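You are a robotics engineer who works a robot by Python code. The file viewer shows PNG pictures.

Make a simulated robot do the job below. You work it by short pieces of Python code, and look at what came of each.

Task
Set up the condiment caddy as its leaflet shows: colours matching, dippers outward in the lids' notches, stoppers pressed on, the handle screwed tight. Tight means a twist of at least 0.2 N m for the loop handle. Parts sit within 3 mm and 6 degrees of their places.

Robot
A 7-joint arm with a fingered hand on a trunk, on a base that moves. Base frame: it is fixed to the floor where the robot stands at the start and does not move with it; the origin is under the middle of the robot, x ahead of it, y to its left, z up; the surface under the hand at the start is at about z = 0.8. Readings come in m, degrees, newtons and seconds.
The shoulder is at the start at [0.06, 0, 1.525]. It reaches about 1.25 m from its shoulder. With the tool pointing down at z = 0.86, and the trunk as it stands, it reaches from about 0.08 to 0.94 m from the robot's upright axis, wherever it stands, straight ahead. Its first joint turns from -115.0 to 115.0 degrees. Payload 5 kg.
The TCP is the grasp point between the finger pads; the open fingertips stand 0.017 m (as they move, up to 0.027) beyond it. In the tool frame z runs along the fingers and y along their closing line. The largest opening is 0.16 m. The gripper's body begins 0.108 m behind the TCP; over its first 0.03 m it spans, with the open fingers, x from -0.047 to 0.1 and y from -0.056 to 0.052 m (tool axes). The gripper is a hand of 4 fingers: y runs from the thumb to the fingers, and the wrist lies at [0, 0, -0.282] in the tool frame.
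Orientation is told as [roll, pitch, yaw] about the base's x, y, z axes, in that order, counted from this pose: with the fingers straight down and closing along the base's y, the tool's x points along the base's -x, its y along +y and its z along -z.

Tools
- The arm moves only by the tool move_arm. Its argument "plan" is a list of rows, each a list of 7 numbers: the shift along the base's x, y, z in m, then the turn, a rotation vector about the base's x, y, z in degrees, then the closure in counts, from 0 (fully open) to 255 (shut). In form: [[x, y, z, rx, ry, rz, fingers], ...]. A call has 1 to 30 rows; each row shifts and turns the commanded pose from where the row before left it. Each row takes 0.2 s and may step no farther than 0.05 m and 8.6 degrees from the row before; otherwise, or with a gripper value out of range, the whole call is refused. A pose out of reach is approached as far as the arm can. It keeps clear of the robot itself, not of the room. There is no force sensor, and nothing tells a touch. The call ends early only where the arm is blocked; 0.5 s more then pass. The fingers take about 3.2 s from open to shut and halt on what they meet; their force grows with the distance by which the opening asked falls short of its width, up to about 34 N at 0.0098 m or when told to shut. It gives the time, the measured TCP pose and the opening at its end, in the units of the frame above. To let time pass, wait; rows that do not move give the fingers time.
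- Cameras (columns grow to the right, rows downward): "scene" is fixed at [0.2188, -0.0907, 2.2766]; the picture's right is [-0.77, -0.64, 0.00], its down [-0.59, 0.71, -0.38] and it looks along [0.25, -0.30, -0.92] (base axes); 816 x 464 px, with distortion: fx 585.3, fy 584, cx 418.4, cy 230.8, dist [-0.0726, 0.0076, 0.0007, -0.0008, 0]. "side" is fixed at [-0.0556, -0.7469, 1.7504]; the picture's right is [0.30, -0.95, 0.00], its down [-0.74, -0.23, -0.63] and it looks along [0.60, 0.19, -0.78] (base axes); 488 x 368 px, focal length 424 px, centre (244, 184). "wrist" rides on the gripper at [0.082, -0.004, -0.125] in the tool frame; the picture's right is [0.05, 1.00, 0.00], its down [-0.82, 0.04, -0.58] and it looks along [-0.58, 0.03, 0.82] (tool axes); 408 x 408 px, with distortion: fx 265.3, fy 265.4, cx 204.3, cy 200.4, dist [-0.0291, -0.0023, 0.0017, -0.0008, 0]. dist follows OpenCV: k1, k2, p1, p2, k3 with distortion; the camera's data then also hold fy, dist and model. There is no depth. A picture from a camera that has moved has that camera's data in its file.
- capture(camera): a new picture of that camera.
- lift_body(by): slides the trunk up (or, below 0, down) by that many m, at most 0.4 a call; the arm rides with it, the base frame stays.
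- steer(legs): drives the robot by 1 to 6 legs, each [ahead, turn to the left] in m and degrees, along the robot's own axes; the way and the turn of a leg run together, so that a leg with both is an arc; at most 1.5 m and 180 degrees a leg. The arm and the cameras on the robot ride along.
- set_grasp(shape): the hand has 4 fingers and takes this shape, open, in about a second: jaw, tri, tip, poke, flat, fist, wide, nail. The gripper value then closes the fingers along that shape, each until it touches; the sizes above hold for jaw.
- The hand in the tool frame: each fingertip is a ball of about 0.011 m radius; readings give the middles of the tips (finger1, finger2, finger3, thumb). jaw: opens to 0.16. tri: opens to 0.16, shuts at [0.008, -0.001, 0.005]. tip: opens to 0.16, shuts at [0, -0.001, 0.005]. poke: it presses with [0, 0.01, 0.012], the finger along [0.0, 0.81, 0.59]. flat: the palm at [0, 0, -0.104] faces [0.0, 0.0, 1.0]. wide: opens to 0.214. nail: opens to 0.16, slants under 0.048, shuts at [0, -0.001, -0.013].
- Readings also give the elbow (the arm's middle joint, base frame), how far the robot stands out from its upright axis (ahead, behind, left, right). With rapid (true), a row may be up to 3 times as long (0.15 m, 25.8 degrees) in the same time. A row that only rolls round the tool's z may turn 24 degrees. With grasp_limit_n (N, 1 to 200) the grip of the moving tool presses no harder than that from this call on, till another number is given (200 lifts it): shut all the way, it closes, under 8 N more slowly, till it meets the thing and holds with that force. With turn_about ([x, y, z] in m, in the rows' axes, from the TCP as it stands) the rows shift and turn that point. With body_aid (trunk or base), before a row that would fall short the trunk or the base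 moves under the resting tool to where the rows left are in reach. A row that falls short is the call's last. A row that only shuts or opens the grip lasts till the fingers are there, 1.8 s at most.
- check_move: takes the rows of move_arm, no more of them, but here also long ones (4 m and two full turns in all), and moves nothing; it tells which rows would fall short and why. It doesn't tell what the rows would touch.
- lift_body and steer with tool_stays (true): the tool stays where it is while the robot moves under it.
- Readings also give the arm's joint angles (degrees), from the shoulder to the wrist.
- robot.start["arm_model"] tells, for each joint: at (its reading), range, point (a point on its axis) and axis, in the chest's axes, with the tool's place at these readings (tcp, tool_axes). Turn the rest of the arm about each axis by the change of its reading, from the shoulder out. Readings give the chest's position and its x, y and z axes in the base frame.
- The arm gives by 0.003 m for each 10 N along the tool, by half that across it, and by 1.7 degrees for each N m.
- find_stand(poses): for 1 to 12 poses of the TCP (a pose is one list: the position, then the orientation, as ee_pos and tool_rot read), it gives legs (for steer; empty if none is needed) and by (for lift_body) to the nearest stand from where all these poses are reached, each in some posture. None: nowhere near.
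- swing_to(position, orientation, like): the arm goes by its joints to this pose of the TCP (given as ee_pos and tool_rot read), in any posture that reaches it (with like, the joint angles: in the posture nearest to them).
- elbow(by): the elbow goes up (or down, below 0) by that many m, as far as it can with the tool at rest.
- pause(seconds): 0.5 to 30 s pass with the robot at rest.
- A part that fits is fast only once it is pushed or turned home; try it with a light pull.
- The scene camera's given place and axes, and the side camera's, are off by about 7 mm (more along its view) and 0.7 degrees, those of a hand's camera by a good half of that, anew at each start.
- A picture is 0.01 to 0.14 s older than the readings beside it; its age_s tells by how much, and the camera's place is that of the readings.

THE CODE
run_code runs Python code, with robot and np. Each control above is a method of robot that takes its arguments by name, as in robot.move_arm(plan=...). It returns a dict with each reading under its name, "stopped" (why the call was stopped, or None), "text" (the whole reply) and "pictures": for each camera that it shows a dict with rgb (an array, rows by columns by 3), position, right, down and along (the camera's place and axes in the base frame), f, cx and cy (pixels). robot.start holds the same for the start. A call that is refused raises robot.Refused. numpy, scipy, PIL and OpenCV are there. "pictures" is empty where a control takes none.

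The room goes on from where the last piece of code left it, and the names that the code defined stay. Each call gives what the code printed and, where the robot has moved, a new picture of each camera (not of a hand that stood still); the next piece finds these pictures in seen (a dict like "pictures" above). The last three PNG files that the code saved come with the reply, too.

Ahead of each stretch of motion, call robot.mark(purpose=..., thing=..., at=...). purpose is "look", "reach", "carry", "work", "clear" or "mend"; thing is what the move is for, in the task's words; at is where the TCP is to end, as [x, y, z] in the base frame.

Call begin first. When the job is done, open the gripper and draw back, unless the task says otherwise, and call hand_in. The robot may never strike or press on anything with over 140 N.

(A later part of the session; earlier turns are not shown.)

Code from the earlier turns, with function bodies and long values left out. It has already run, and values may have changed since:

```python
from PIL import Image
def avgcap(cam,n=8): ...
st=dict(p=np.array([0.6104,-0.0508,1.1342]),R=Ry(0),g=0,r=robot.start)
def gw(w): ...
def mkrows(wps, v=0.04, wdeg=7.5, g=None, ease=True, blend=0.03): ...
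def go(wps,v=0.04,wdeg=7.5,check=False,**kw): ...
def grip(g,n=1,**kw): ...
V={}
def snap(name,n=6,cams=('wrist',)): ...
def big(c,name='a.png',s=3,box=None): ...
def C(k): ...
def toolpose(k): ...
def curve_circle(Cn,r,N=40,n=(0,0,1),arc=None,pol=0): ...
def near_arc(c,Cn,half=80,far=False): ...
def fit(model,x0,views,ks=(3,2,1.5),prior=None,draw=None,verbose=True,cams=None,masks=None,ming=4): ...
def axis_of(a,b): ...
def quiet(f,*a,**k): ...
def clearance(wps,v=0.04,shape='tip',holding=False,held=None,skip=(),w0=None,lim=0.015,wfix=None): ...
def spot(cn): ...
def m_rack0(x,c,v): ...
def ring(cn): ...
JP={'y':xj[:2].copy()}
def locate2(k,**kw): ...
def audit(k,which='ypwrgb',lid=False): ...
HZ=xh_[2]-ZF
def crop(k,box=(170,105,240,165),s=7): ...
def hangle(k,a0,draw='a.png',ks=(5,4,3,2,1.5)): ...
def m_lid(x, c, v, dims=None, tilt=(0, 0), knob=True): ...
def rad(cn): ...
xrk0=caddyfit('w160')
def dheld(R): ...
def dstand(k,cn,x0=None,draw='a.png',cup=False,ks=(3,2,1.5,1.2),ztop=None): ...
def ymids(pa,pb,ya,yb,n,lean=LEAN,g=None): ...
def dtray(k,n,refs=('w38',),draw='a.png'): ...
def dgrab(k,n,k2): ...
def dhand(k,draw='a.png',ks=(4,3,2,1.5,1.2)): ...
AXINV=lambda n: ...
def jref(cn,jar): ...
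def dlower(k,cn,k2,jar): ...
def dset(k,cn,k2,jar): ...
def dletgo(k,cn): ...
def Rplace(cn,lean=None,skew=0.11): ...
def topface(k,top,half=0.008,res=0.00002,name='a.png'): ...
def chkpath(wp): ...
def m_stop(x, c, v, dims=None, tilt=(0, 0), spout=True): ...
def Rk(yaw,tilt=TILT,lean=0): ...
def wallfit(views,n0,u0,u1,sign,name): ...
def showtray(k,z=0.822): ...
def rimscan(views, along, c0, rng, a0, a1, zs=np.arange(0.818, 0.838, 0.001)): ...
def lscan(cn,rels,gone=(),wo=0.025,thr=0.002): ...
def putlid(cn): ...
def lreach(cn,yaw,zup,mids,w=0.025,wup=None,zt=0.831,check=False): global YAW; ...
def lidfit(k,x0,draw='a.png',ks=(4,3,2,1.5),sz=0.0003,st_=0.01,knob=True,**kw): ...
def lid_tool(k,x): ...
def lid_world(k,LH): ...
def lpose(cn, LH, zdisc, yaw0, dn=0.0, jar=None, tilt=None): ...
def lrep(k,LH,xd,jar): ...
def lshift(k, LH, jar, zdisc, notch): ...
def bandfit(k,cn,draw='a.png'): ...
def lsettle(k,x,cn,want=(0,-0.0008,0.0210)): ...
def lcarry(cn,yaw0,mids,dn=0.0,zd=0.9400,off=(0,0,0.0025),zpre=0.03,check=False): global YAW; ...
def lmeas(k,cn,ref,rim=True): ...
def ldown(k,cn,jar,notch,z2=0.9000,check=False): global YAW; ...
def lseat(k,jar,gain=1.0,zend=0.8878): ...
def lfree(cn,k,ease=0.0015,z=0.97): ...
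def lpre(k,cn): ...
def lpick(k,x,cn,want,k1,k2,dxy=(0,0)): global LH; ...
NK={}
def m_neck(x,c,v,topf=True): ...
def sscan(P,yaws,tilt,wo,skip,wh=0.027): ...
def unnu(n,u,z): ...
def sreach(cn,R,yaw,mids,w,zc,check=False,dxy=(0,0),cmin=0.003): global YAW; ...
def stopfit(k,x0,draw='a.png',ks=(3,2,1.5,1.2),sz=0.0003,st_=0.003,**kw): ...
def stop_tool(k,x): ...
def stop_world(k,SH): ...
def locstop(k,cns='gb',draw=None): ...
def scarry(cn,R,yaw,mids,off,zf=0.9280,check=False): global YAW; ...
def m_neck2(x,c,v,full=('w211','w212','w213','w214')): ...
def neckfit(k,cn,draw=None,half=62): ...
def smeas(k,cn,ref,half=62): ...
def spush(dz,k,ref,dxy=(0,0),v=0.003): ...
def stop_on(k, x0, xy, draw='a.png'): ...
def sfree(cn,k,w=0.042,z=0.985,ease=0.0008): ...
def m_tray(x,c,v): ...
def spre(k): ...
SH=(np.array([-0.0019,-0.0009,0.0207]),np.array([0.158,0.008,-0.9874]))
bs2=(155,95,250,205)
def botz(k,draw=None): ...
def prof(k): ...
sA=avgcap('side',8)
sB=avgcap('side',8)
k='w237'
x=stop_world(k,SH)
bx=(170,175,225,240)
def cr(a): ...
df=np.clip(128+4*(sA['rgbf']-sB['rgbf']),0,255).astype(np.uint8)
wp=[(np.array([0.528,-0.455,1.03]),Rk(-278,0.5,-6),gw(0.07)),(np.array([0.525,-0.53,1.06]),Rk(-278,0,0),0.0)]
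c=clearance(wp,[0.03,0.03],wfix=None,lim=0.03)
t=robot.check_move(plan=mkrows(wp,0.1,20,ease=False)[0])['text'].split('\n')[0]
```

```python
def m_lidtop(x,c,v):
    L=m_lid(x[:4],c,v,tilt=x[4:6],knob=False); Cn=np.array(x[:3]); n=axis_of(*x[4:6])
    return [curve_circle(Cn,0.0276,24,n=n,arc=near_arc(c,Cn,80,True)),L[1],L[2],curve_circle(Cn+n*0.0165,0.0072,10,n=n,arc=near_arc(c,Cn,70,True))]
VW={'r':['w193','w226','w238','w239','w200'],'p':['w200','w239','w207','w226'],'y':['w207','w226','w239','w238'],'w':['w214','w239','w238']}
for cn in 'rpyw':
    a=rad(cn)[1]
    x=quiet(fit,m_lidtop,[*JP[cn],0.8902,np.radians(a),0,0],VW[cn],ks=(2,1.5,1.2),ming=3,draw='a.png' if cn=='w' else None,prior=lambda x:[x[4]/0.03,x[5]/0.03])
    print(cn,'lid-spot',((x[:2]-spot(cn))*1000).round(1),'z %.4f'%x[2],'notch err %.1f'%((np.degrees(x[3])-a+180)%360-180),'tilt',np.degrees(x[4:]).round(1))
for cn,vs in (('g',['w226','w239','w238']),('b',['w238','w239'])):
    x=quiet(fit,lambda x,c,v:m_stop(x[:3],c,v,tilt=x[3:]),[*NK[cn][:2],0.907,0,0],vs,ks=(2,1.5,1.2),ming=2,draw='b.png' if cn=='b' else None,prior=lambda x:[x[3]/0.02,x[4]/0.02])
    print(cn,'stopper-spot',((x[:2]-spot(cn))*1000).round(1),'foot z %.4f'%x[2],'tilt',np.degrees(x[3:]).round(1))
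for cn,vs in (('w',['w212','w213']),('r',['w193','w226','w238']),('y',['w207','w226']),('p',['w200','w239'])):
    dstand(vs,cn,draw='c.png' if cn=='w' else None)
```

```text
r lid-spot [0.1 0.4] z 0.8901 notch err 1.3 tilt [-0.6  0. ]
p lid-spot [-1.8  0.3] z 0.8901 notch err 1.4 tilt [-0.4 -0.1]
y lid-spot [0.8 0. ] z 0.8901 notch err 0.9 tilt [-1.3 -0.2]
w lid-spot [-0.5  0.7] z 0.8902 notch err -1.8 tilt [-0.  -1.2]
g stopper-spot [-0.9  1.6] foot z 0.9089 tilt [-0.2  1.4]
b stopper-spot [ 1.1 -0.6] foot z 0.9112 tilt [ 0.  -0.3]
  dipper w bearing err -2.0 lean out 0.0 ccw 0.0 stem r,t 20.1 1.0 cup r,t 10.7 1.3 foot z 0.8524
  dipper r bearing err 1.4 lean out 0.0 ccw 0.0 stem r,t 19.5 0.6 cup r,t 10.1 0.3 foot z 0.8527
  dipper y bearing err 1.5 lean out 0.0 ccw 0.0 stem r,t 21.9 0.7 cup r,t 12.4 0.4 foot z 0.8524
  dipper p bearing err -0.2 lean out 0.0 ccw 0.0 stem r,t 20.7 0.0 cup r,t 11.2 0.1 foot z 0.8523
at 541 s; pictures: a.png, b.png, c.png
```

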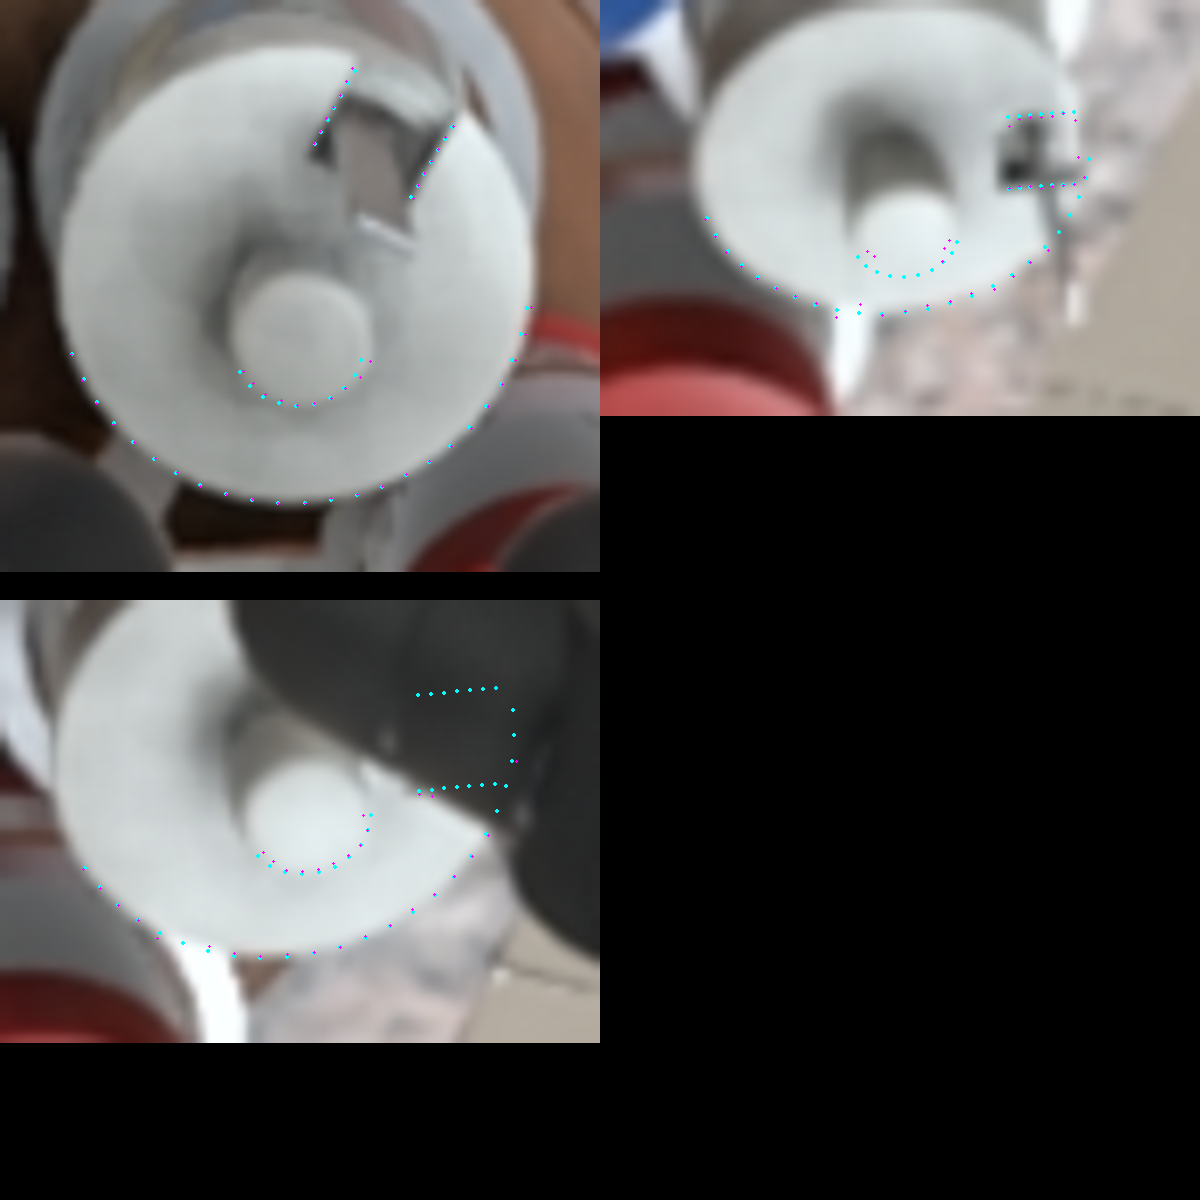

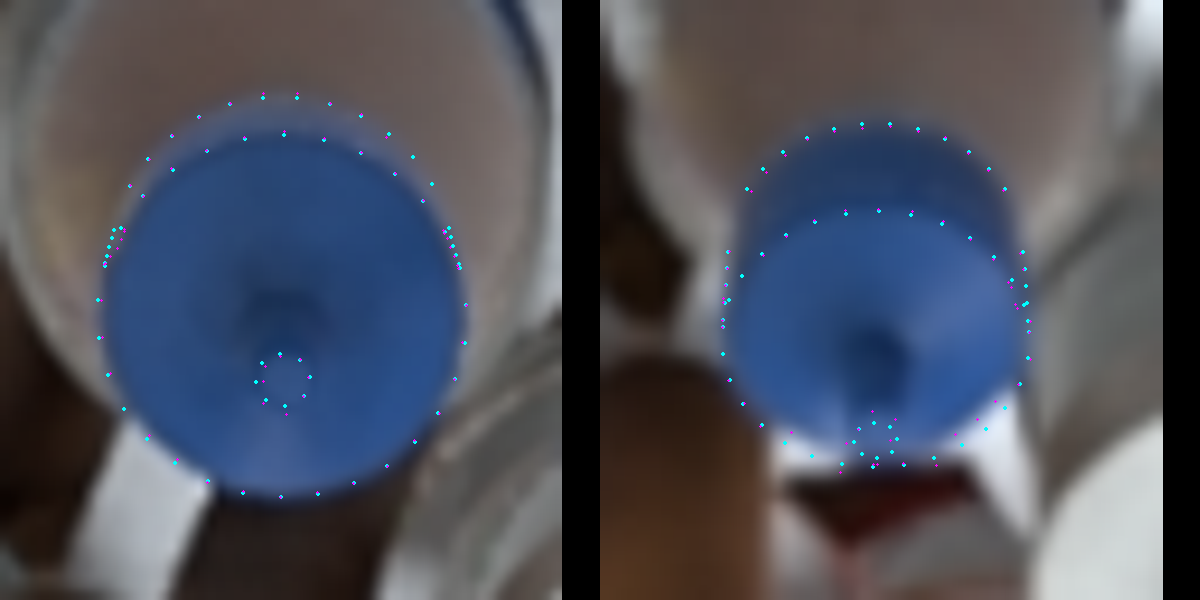

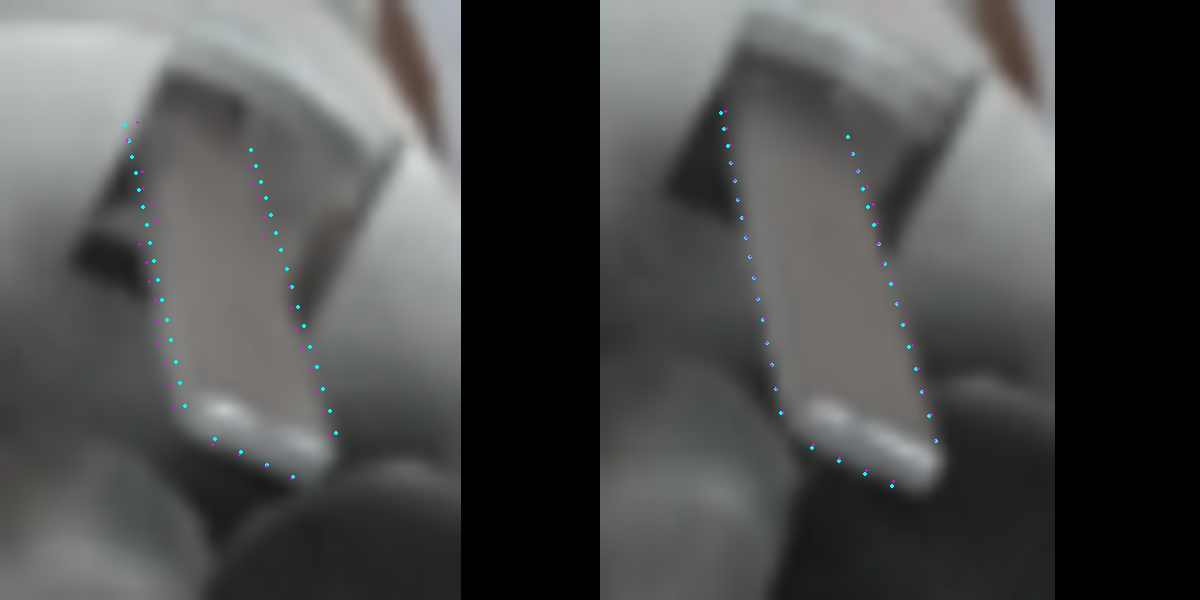

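```python
def m_bs(x,c,v,foot=True):
    # x: cx,cy,stopper foot z
    top=np.r_[x[:2],0.9206]; cc=lambda h,r,N,half:curve_circle(top-[0,0,h],r,N,arc=near_arc(c,top-[0,0,h],half))
    B=np.r_[x[:3]]
    return [cc(0.043,0.0266,24,65),cc(0.0555,0.0266,24,65)]+m_stop(B,c,v,spout=False)[:2]
def relh(k,cn,draw=None,z0=0.908):
    xy=quiet(fit,lambda x,c,v:m_bs(np.r_[x,0.907],c,v)[:2],NK[cn][:2],[k],ks=(2,1.5,1.2),ming=2)
    s=quiet(fit,lambda x,c,v:m_stop(np.r_[x,0.907],c,v,spout=False)[:2],xy,[k],ks=(2.5,2,1.5,1.2),ming=2)
    c=C(k); h=xy-c['position'][:2]; tn=np.linalg.norm(h)/(c['position'][2]-0.917); h/=np.linalg.norm(h)
    print(k,cn,'bottle',xy.round(4),'stopper@0.907',s.round(4),'angle %.0f'%np.degrees(np.arctan(tn)),'-> foot z %.4f'%(0.907+(s-xy)@h/tn),'side %.1f'%((s-xy)@[-h[1],h[0]]*1000))
    if draw: quiet(fit,lambda x,c,v:m_bs(np.r_[xy,0.907],c,v)[:2]+m_stop(np.r_[xy,0.907+x[0]*0],c,v),[0],[k],ks=(1.5,),ming=2,draw=draw,prior=lambda x:[x[0]])
for k in ('w221','w222','w223','w225','w226'): relh(k,'g')
for k in ('w234','w235','w237','w238'): relh(k,'b',draw='b.png' if k=='w238' else None)
relh('w239','b',draw='a.png')
quiet(fit,lambda x,c,v:m_stop(np.r_[0.5977,-0.3003,0.907+x[0]*0],c,v),[0],['w239','w238'],ks=(1.5,),ming=2,draw='c.png',prior=lambda x:[x[0]])
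```

```text
w221 g bottle [ 0.599  -0.2993] stopper@0.907 [ 0.5992 -0.3001] angle 29 -> foot z 0.9084 side 0.2
w222 g bottle [ 0.5987 -0.2996] stopper@0.907 [ 0.5987 -0.3007] angle 29 -> foot z 0.9091 side -0.1
w223 g bottle [ 0.5991 -0.2995] stopper@0.907 [ 0.599  -0.3007] angle 29 -> foot z 0.9091 side -0.1
w225 g bottle [ 0.5983 -0.2998] stopper@0.907 [ 0.5988 -0.3013] angle 29 -> foot z 0.9095 side 0.5
w226 g bottle [ 0.5978 -0.2995] stopper@0.907 [ 0.5978 -0.3006] angle 21 -> foot z 0.9097 side -0.1
w234 b bottle [ 0.531  -0.4316] stopper@0.907 [ 0.5312 -0.4315] angle 20 -> foot z 0.9072 side -0.1
w235 b bottle [ 0.531  -0.4315] stopper@0.907 [ 0.5313 -0.4314] angle 20 -> foot z 0.9075 side -0.3
w237 b bottle [ 0.5318 -0.4316] stopper@0.907 [ 0.5319 -0.4315] angle 20 -> foot z 0.9073 side -0.1
w238 b bottle [ 0.5305 -0.4334] stopper@0.907 [ 0.5321 -0.431 ] angle 14 -> foot z 0.9168 side -1.5
w239 b bottle [ 0.5321 -0.4315] stopper@0.907 [ 0.5324 -0.4291] angle 33 -> foot z 0.9106 side -0.1
at 541 s; pictures: b.png, a.png, c.png
```

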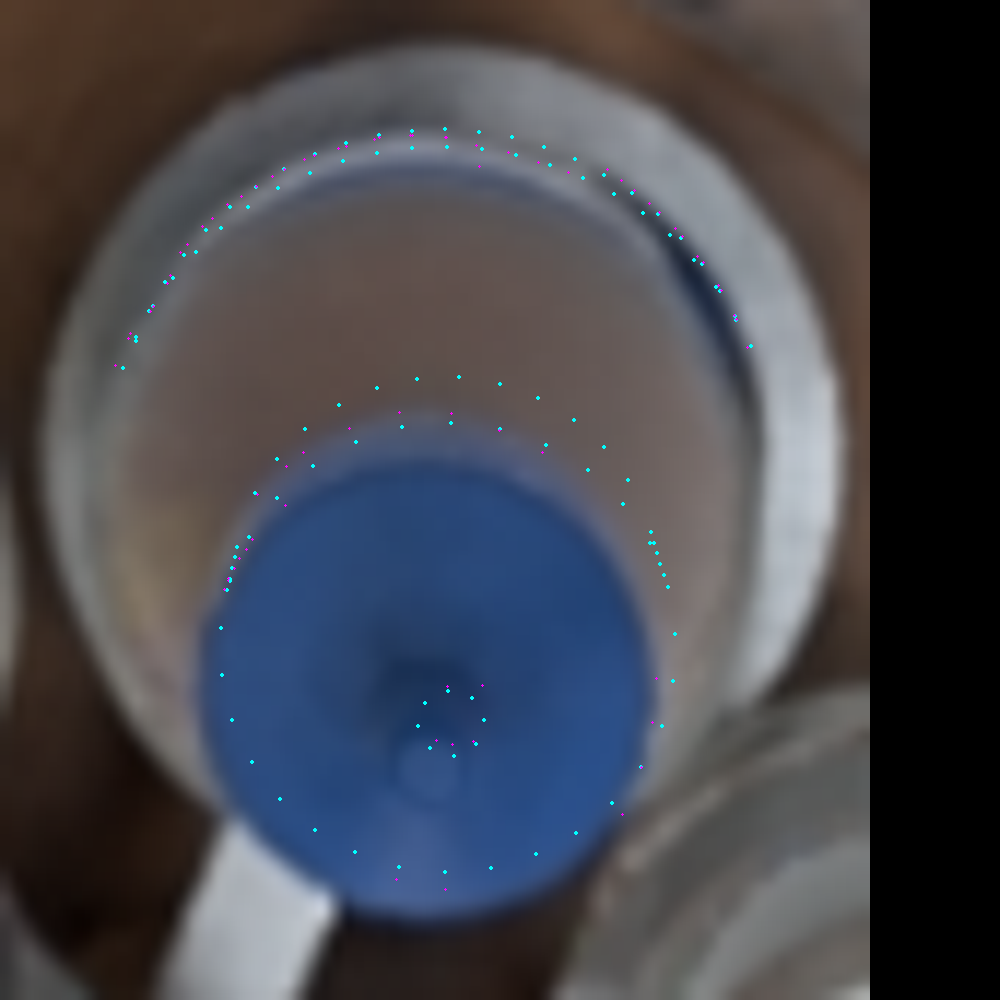

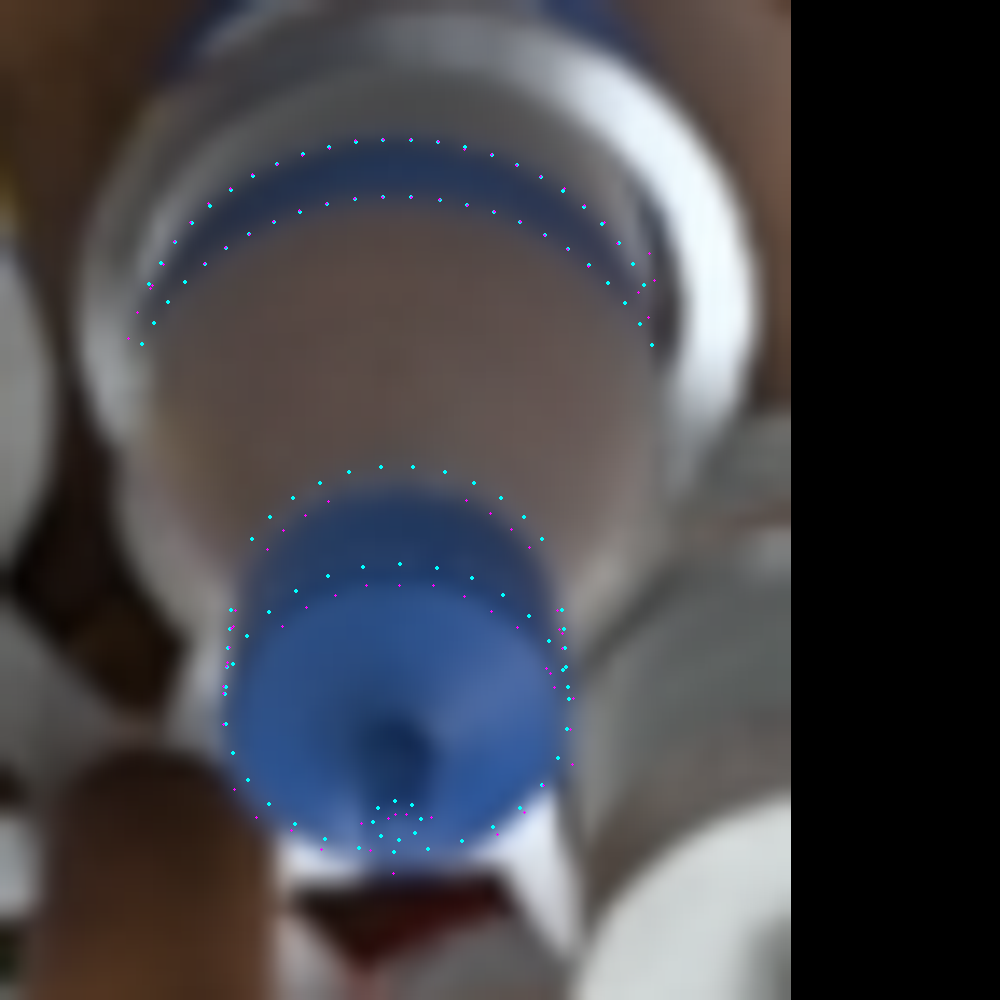

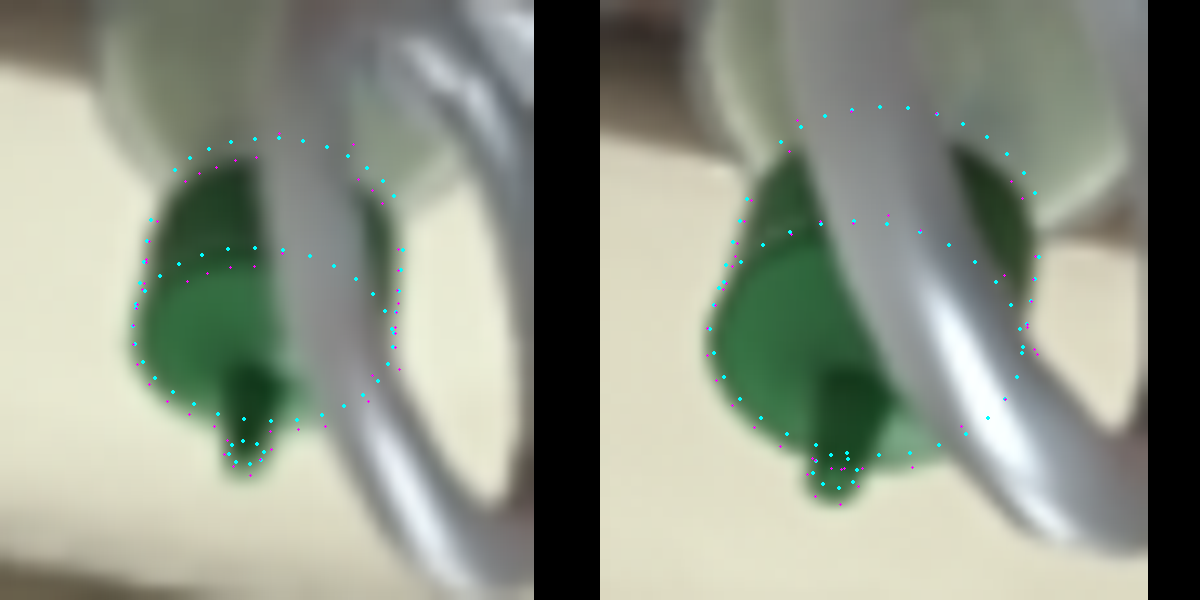

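```python
sC=avgcap('side',8)
bx=(180,176,210,216)
def cr(a): return np.array(Image.fromarray(a).crop(bx).resize((450,600),Image.BICUBIC))
Image.fromarray(np.hstack([cr(sA['rgb']),cr(sB['rgb']),cr(sC['rgb'])])).save('a.png')
for nm,s in (('lifted 3mm',sA),('set down',sB),('now',sC)):
    im=s['rgbf']; b=im[...,2]-im[...,0]
    print(nm,b[193:202,193:197].mean(1).round(0))
for k in ('w239','w231','w226','w200','w189'):
    p,R=toolpose(k); ty=np.degrees(np.arctan2(R[1,1],R[0,1]))
    try: hangle(k,(107.7-90-ty+90)%180-90,draw='b.png' if k=='w239' else None,ks=(3,2,1.5))
    except Exception as e: print(k,e)
```

```text
lifted 3mm [ 41.  36.  27.  13.  -1.  -9. -14. -17. -16.]
set down [ 51.  45.  37.  24.   7.  -4.  -9. -11. -13.]
now [ 56.  48.  40.  24.   3. -12. -17. -20. -22.]
w239 rel 19.38 abs 101.57 gap -0.40 h [-0.1678 -0.0192  0.0861]
w231 rel 26.74 abs 108.69 gap -0.47 h [-0.063  -0.0244 -0.0364]
w226 rel 26.32 abs 111.40 gap -0.02 h [-0.069  -0.0283  0.0115]
w200 rel -63.49 abs 104.21 gap -0.25 h [-0.0694  0.0188 -0.0021]
w189 rel -25.10 abs 108.37 gap -1.58 h [-0.0744 -0.0138 -0.0153]
at 541 s; pictures: a.png, b.png
```

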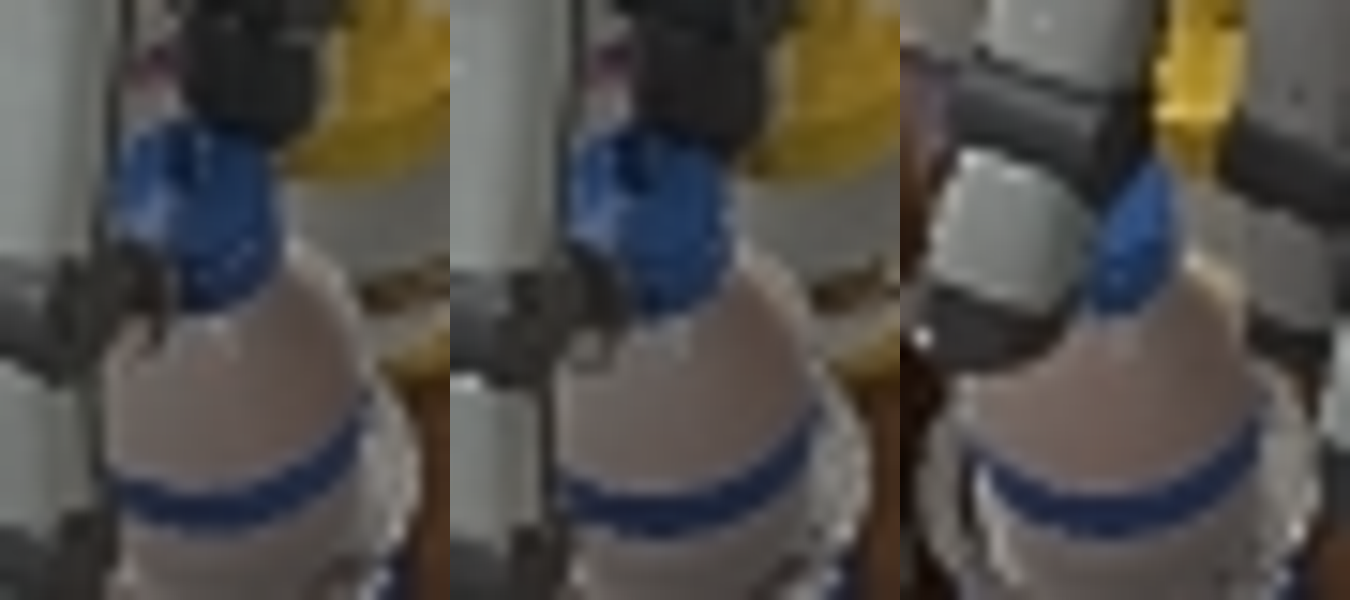

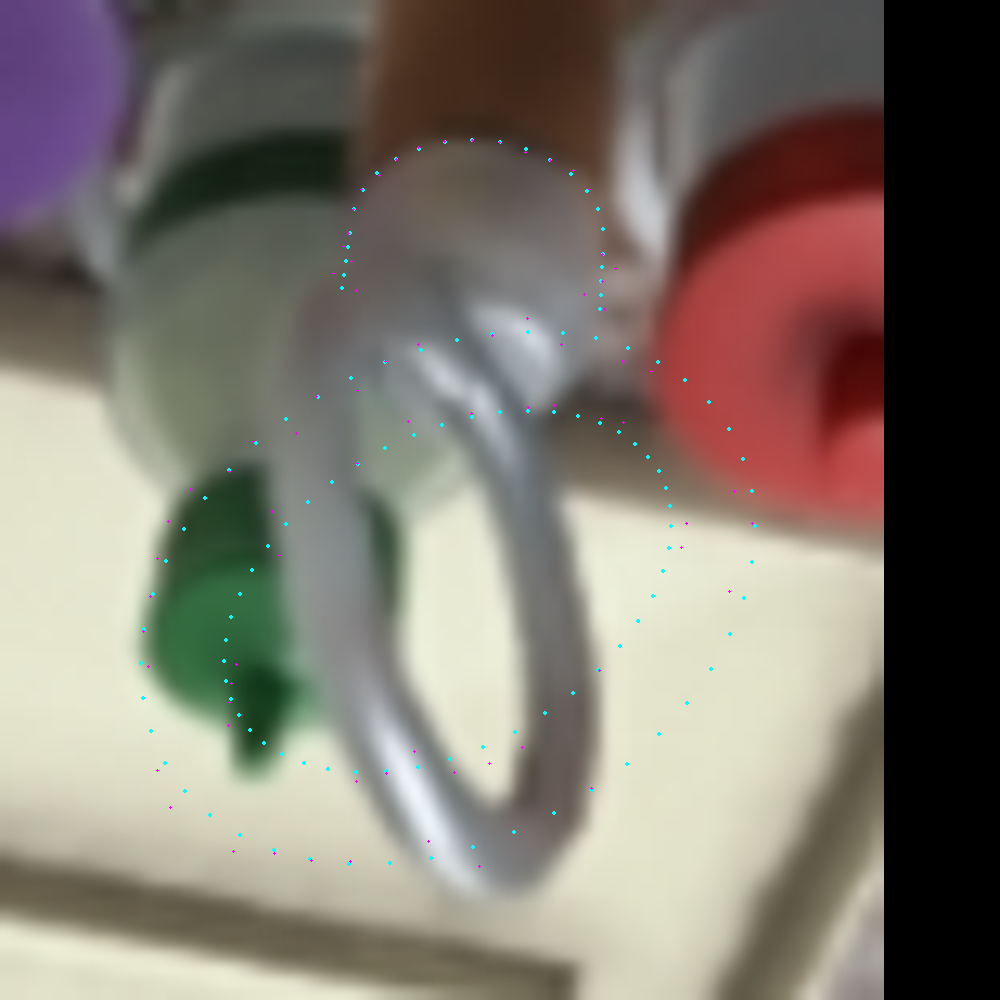

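```python
for k in ('w239','w231','w226','w200','w189'):
    p,R=toolpose(k); ty=np.degrees(np.arctan2(R[1,1],R[0,1]))
    rel,x=quiet(hangle,k,(107.7-ty+90)%180-90,draw='b.png' if k=='w239' else None,ks=(3,2,1.5))
    print(k,'loop bearing %.1f'%(np.degrees(x[3])%180),'gap mm %.2f'%((x[2]-HZ-0.9294)*1000))
try: audit(['w239','w226','w238'],'ypwrgb')
except Exception as e: print('audit',e)
s0=robot.start['pictures']['scene']['rgb']; s1=V['w239_scene']['rgb']
Image.fromarray(np.hstack([np.array(Image.fromarray(s).crop((500,40,690,215)).resize((760,700),Image.BICUBIC)) for s in (s0,s1)])).save('a.png')
```

```text
w239 loop bearing 107.7 gap mm -1.96
w231 loop bearing 107.9 gap mm -1.87
w226 loop bearing 107.0 gap mm -1.71
w200 loop bearing 108.1 gap mm -1.93
w189 loop bearing 107.7 gap mm -1.73
y to spot [-0.   1.3] to ring [1.4 1.1] was [0.8 0.9]
p to spot [-1.8  1.2] to ring [-1.7  1.8] was [-1.   1.2]
w to spot [-1.  -0.8] to ring [-1.1 -3.4] was [0.1 0.6]
r to spot [ 1.6 -1.8] to ring [ 0.2 -3.6] was [0.3 0.1]
g to spot [-0.6  1.8] to ring [-2.   1.7] was [0.1 0.6]
b to spot [ 0.9 -0.6] to ring [ 2.3 -2.5] was [ 0.1 -0.4]
at 541 s; pictures: b.png, a.png
```

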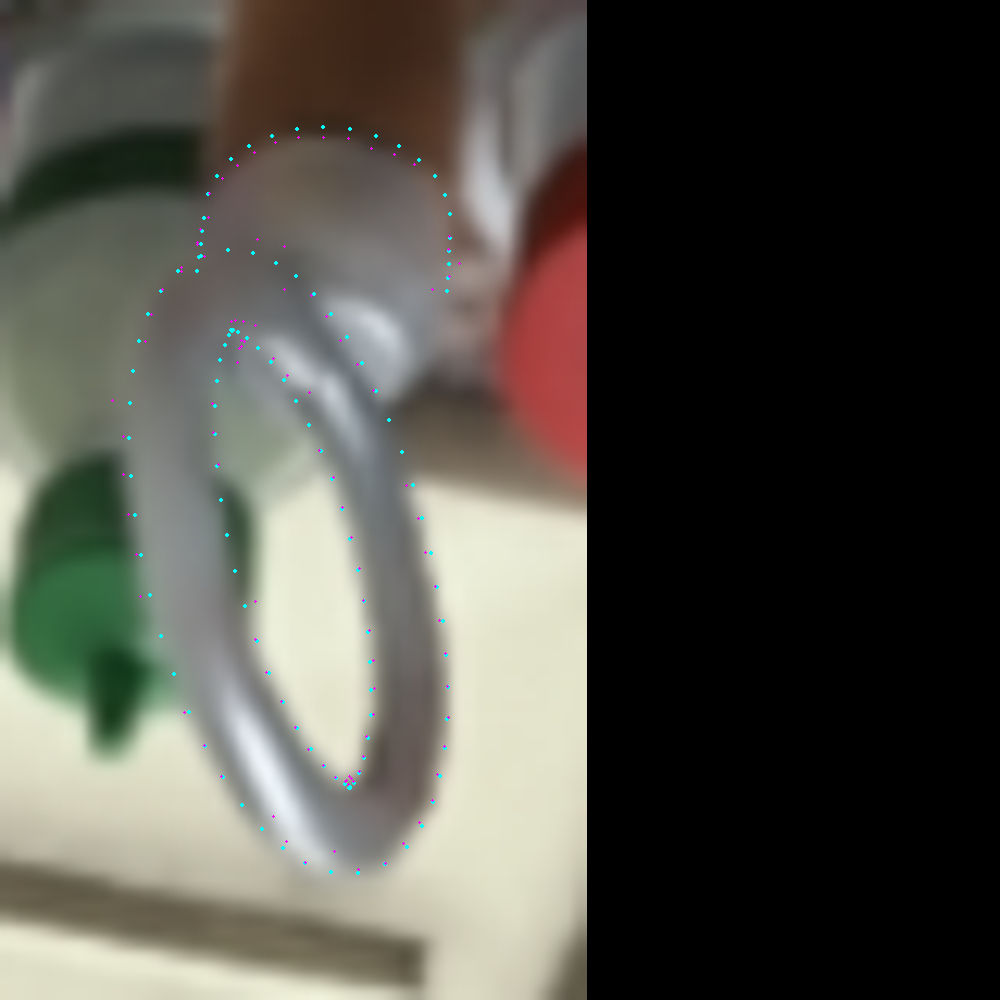

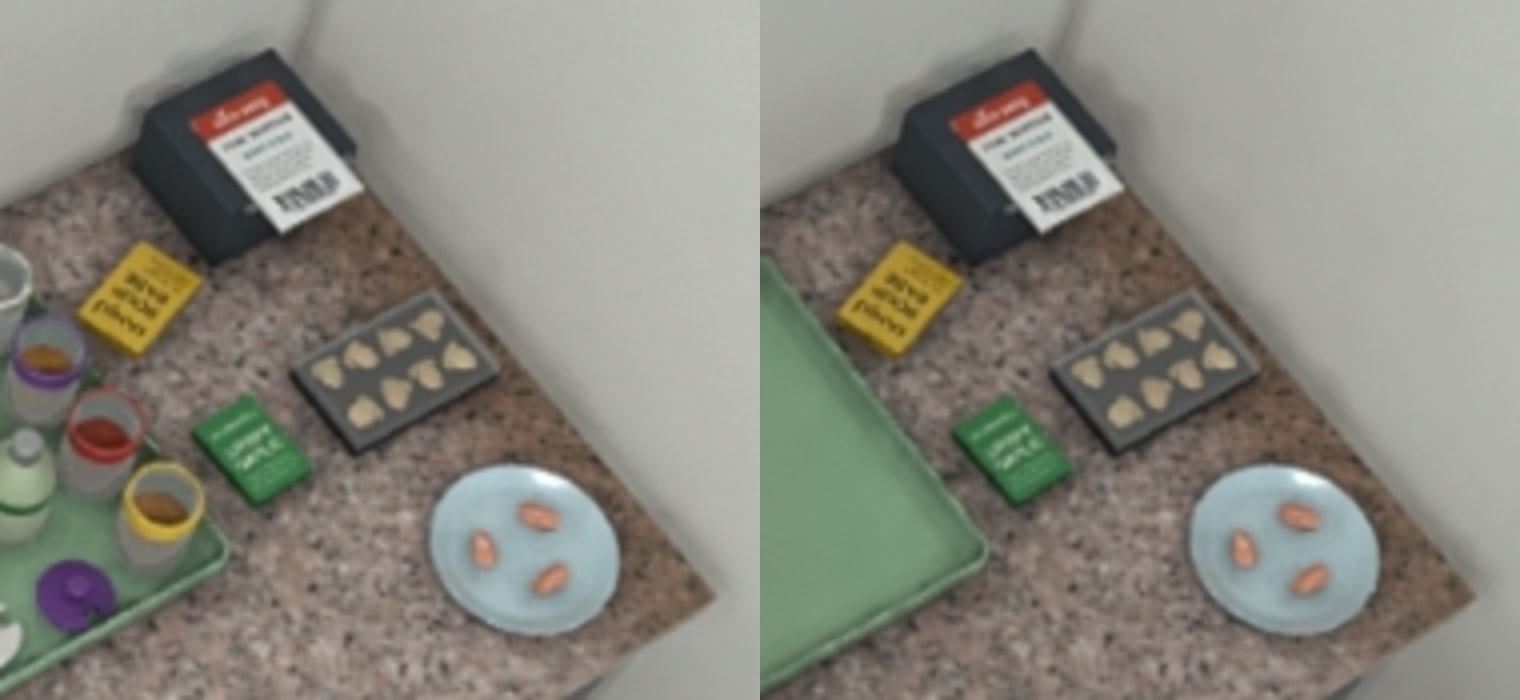

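```python
print({cn:((ring(cn)-spot(cn))*1000).round(1) for cn in 'pgrwby'})
q=m_rack0([*xrk0[:3]],C('w239'),None); print(len(q),[ (len(a[0]),a[0][0].round(4)) for a in q[:4]])
```

```text
{'p': array([-0.1, -0.6]), 'g': array([1.4, 0.1]), 'r': array([1.4, 1.8]), 'w': array([0. , 2.6]), 'b': array([-1.4,  1.8]), 'y': array([-1.4,  0.2])}
12 [(16, array([ 0.6105, -0.3557,  0.8494])), (16, array([ 0.6707, -0.3735,  0.8494])), (16, array([ 0.5717, -0.2988,  0.8494])), (16, array([ 0.6342, -0.3046,  0.8494]))]
at 541 s; pictures: none, as the robot has not moved
```

```python
rin=np.linalg.norm(q[0][0][0][:2]-ring('p')); rout=np.linalg.norm(q[1][0][0][:2]-ring('p')); print(rin,rout)
def ringfit(ks_,cn,draw=None,half=100):
    x=quiet(fit,lambda x,c,v:[curve_circle(np.r_[x[:2],0.8494],x[2],40,arc=near_arc(c,np.r_[x[:2],0.85],half))],[*ring(cn),rout],ks_,ks=(2,1.5,1.2),ming=4,draw=draw,prior=lambda x:[(x[2]-rout)/0.0002])
    print(cn,ks_,'ring-known',((x[:2]-ring(cn))*1000).round(1),'r %.4f'%x[2],'ring-spot',((x[:2]-spot(cn))*1000).round(1)); return x[:2]
for k in ('w231','w237','w238','w239'): rb=ringfit([k],'b',draw='a.png' if k=='w238' else None)
for k in ('w218','w225','w226'): rg=ringfit([k],'g',draw='b.png' if k=='w226' else None)
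for k,cn in (('w214','w'),('w193','r'),('w207','y'),('w200','p')): ringfit([k],cn,half=85)
print('blue stopper-spot',((np.array([0.5322,-0.4314])-spot('b'))*1000).round(1))
```

```text
0.02830000000000006 0.03439999999999998
b ['w231'] ring-known [ 0.7 -1.1] r 0.0345 ring-spot [-0.7  0.8]
b ['w237'] ring-known [ 0.7 -1.1] r 0.0345 ring-spot [-0.7  0.7]
b ['w238'] ring-known [ 0.8 -1. ] r 0.0345 ring-spot [-0.6  0.8]
b ['w239'] ring-known [ 0.7 -1.7] r 0.0345 ring-spot [-0.7  0.1]
g ['w218'] ring-known [-0.1  0.4] r 0.0344 ring-spot [1.3 0.5]
g ['w225'] ring-known [-0.7  0.5] r 0.0345 ring-spot [0.7 0.6]
g ['w226'] ring-known [-0.7  0.5] r 0.0345 ring-spot [0.7 0.6]
w ['w214'] ring-known [-0.2 -0.6] r 0.0346 ring-spot [-0.2  2. ]
r ['w193'] ring-known [-0.3 -0. ] r 0.0345 ring-spot [1.1 1.7]
y ['w207'] ring-known [ 0.6 -0.7] r 0.0345 ring-spot [-0.8 -0.5]
p ['w200'] ring-known [ 0.5 -0.2] r 0.0345 ring-spot [ 0.5 -0.9]
blue stopper-spot [ 1.1 -0.4]
at 541 s; pictures: a.png, b.png
```

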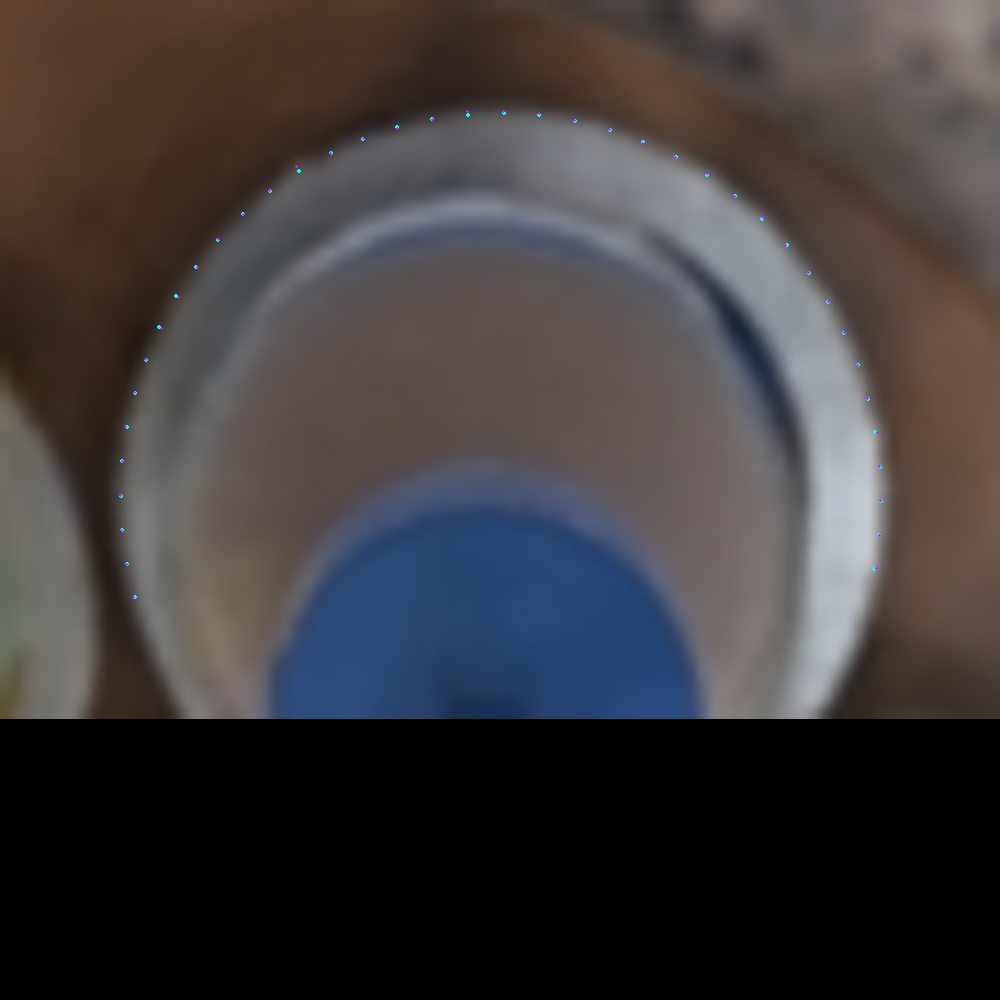

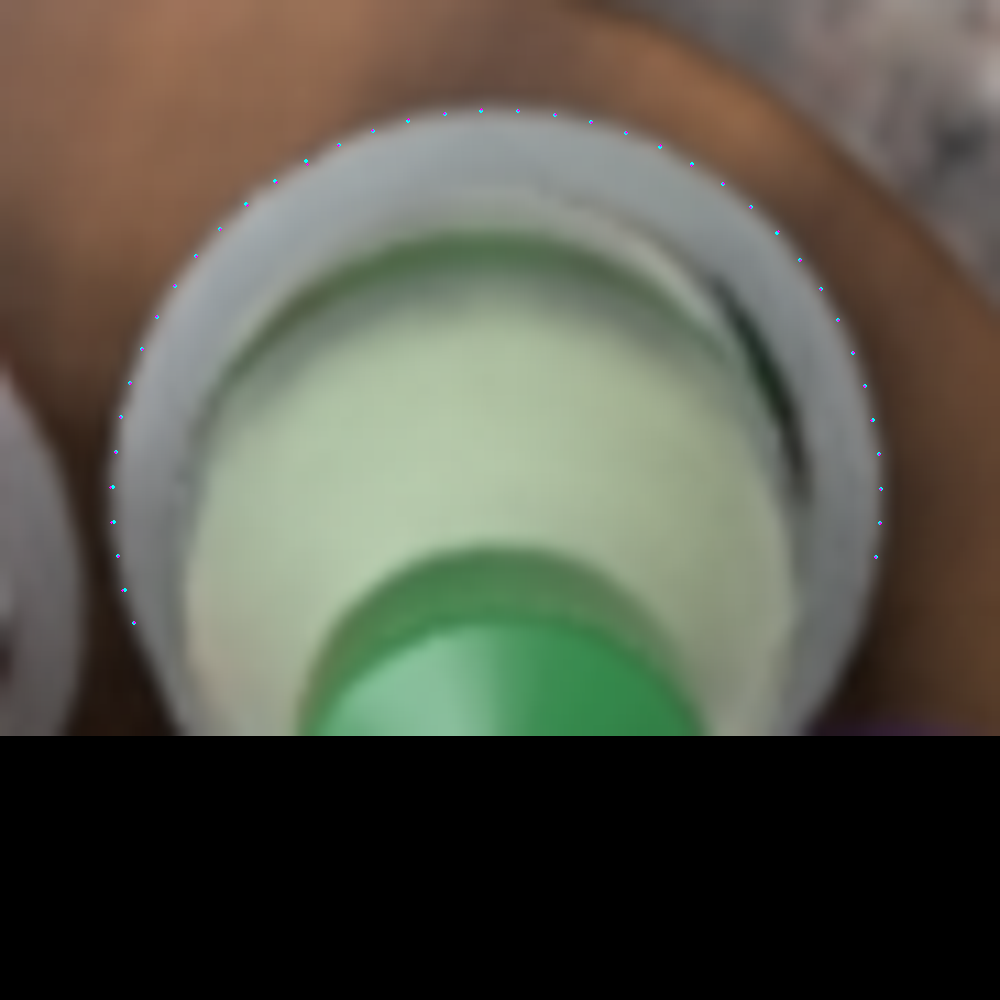

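Request:
hand_in()

```text
Handed in.
```

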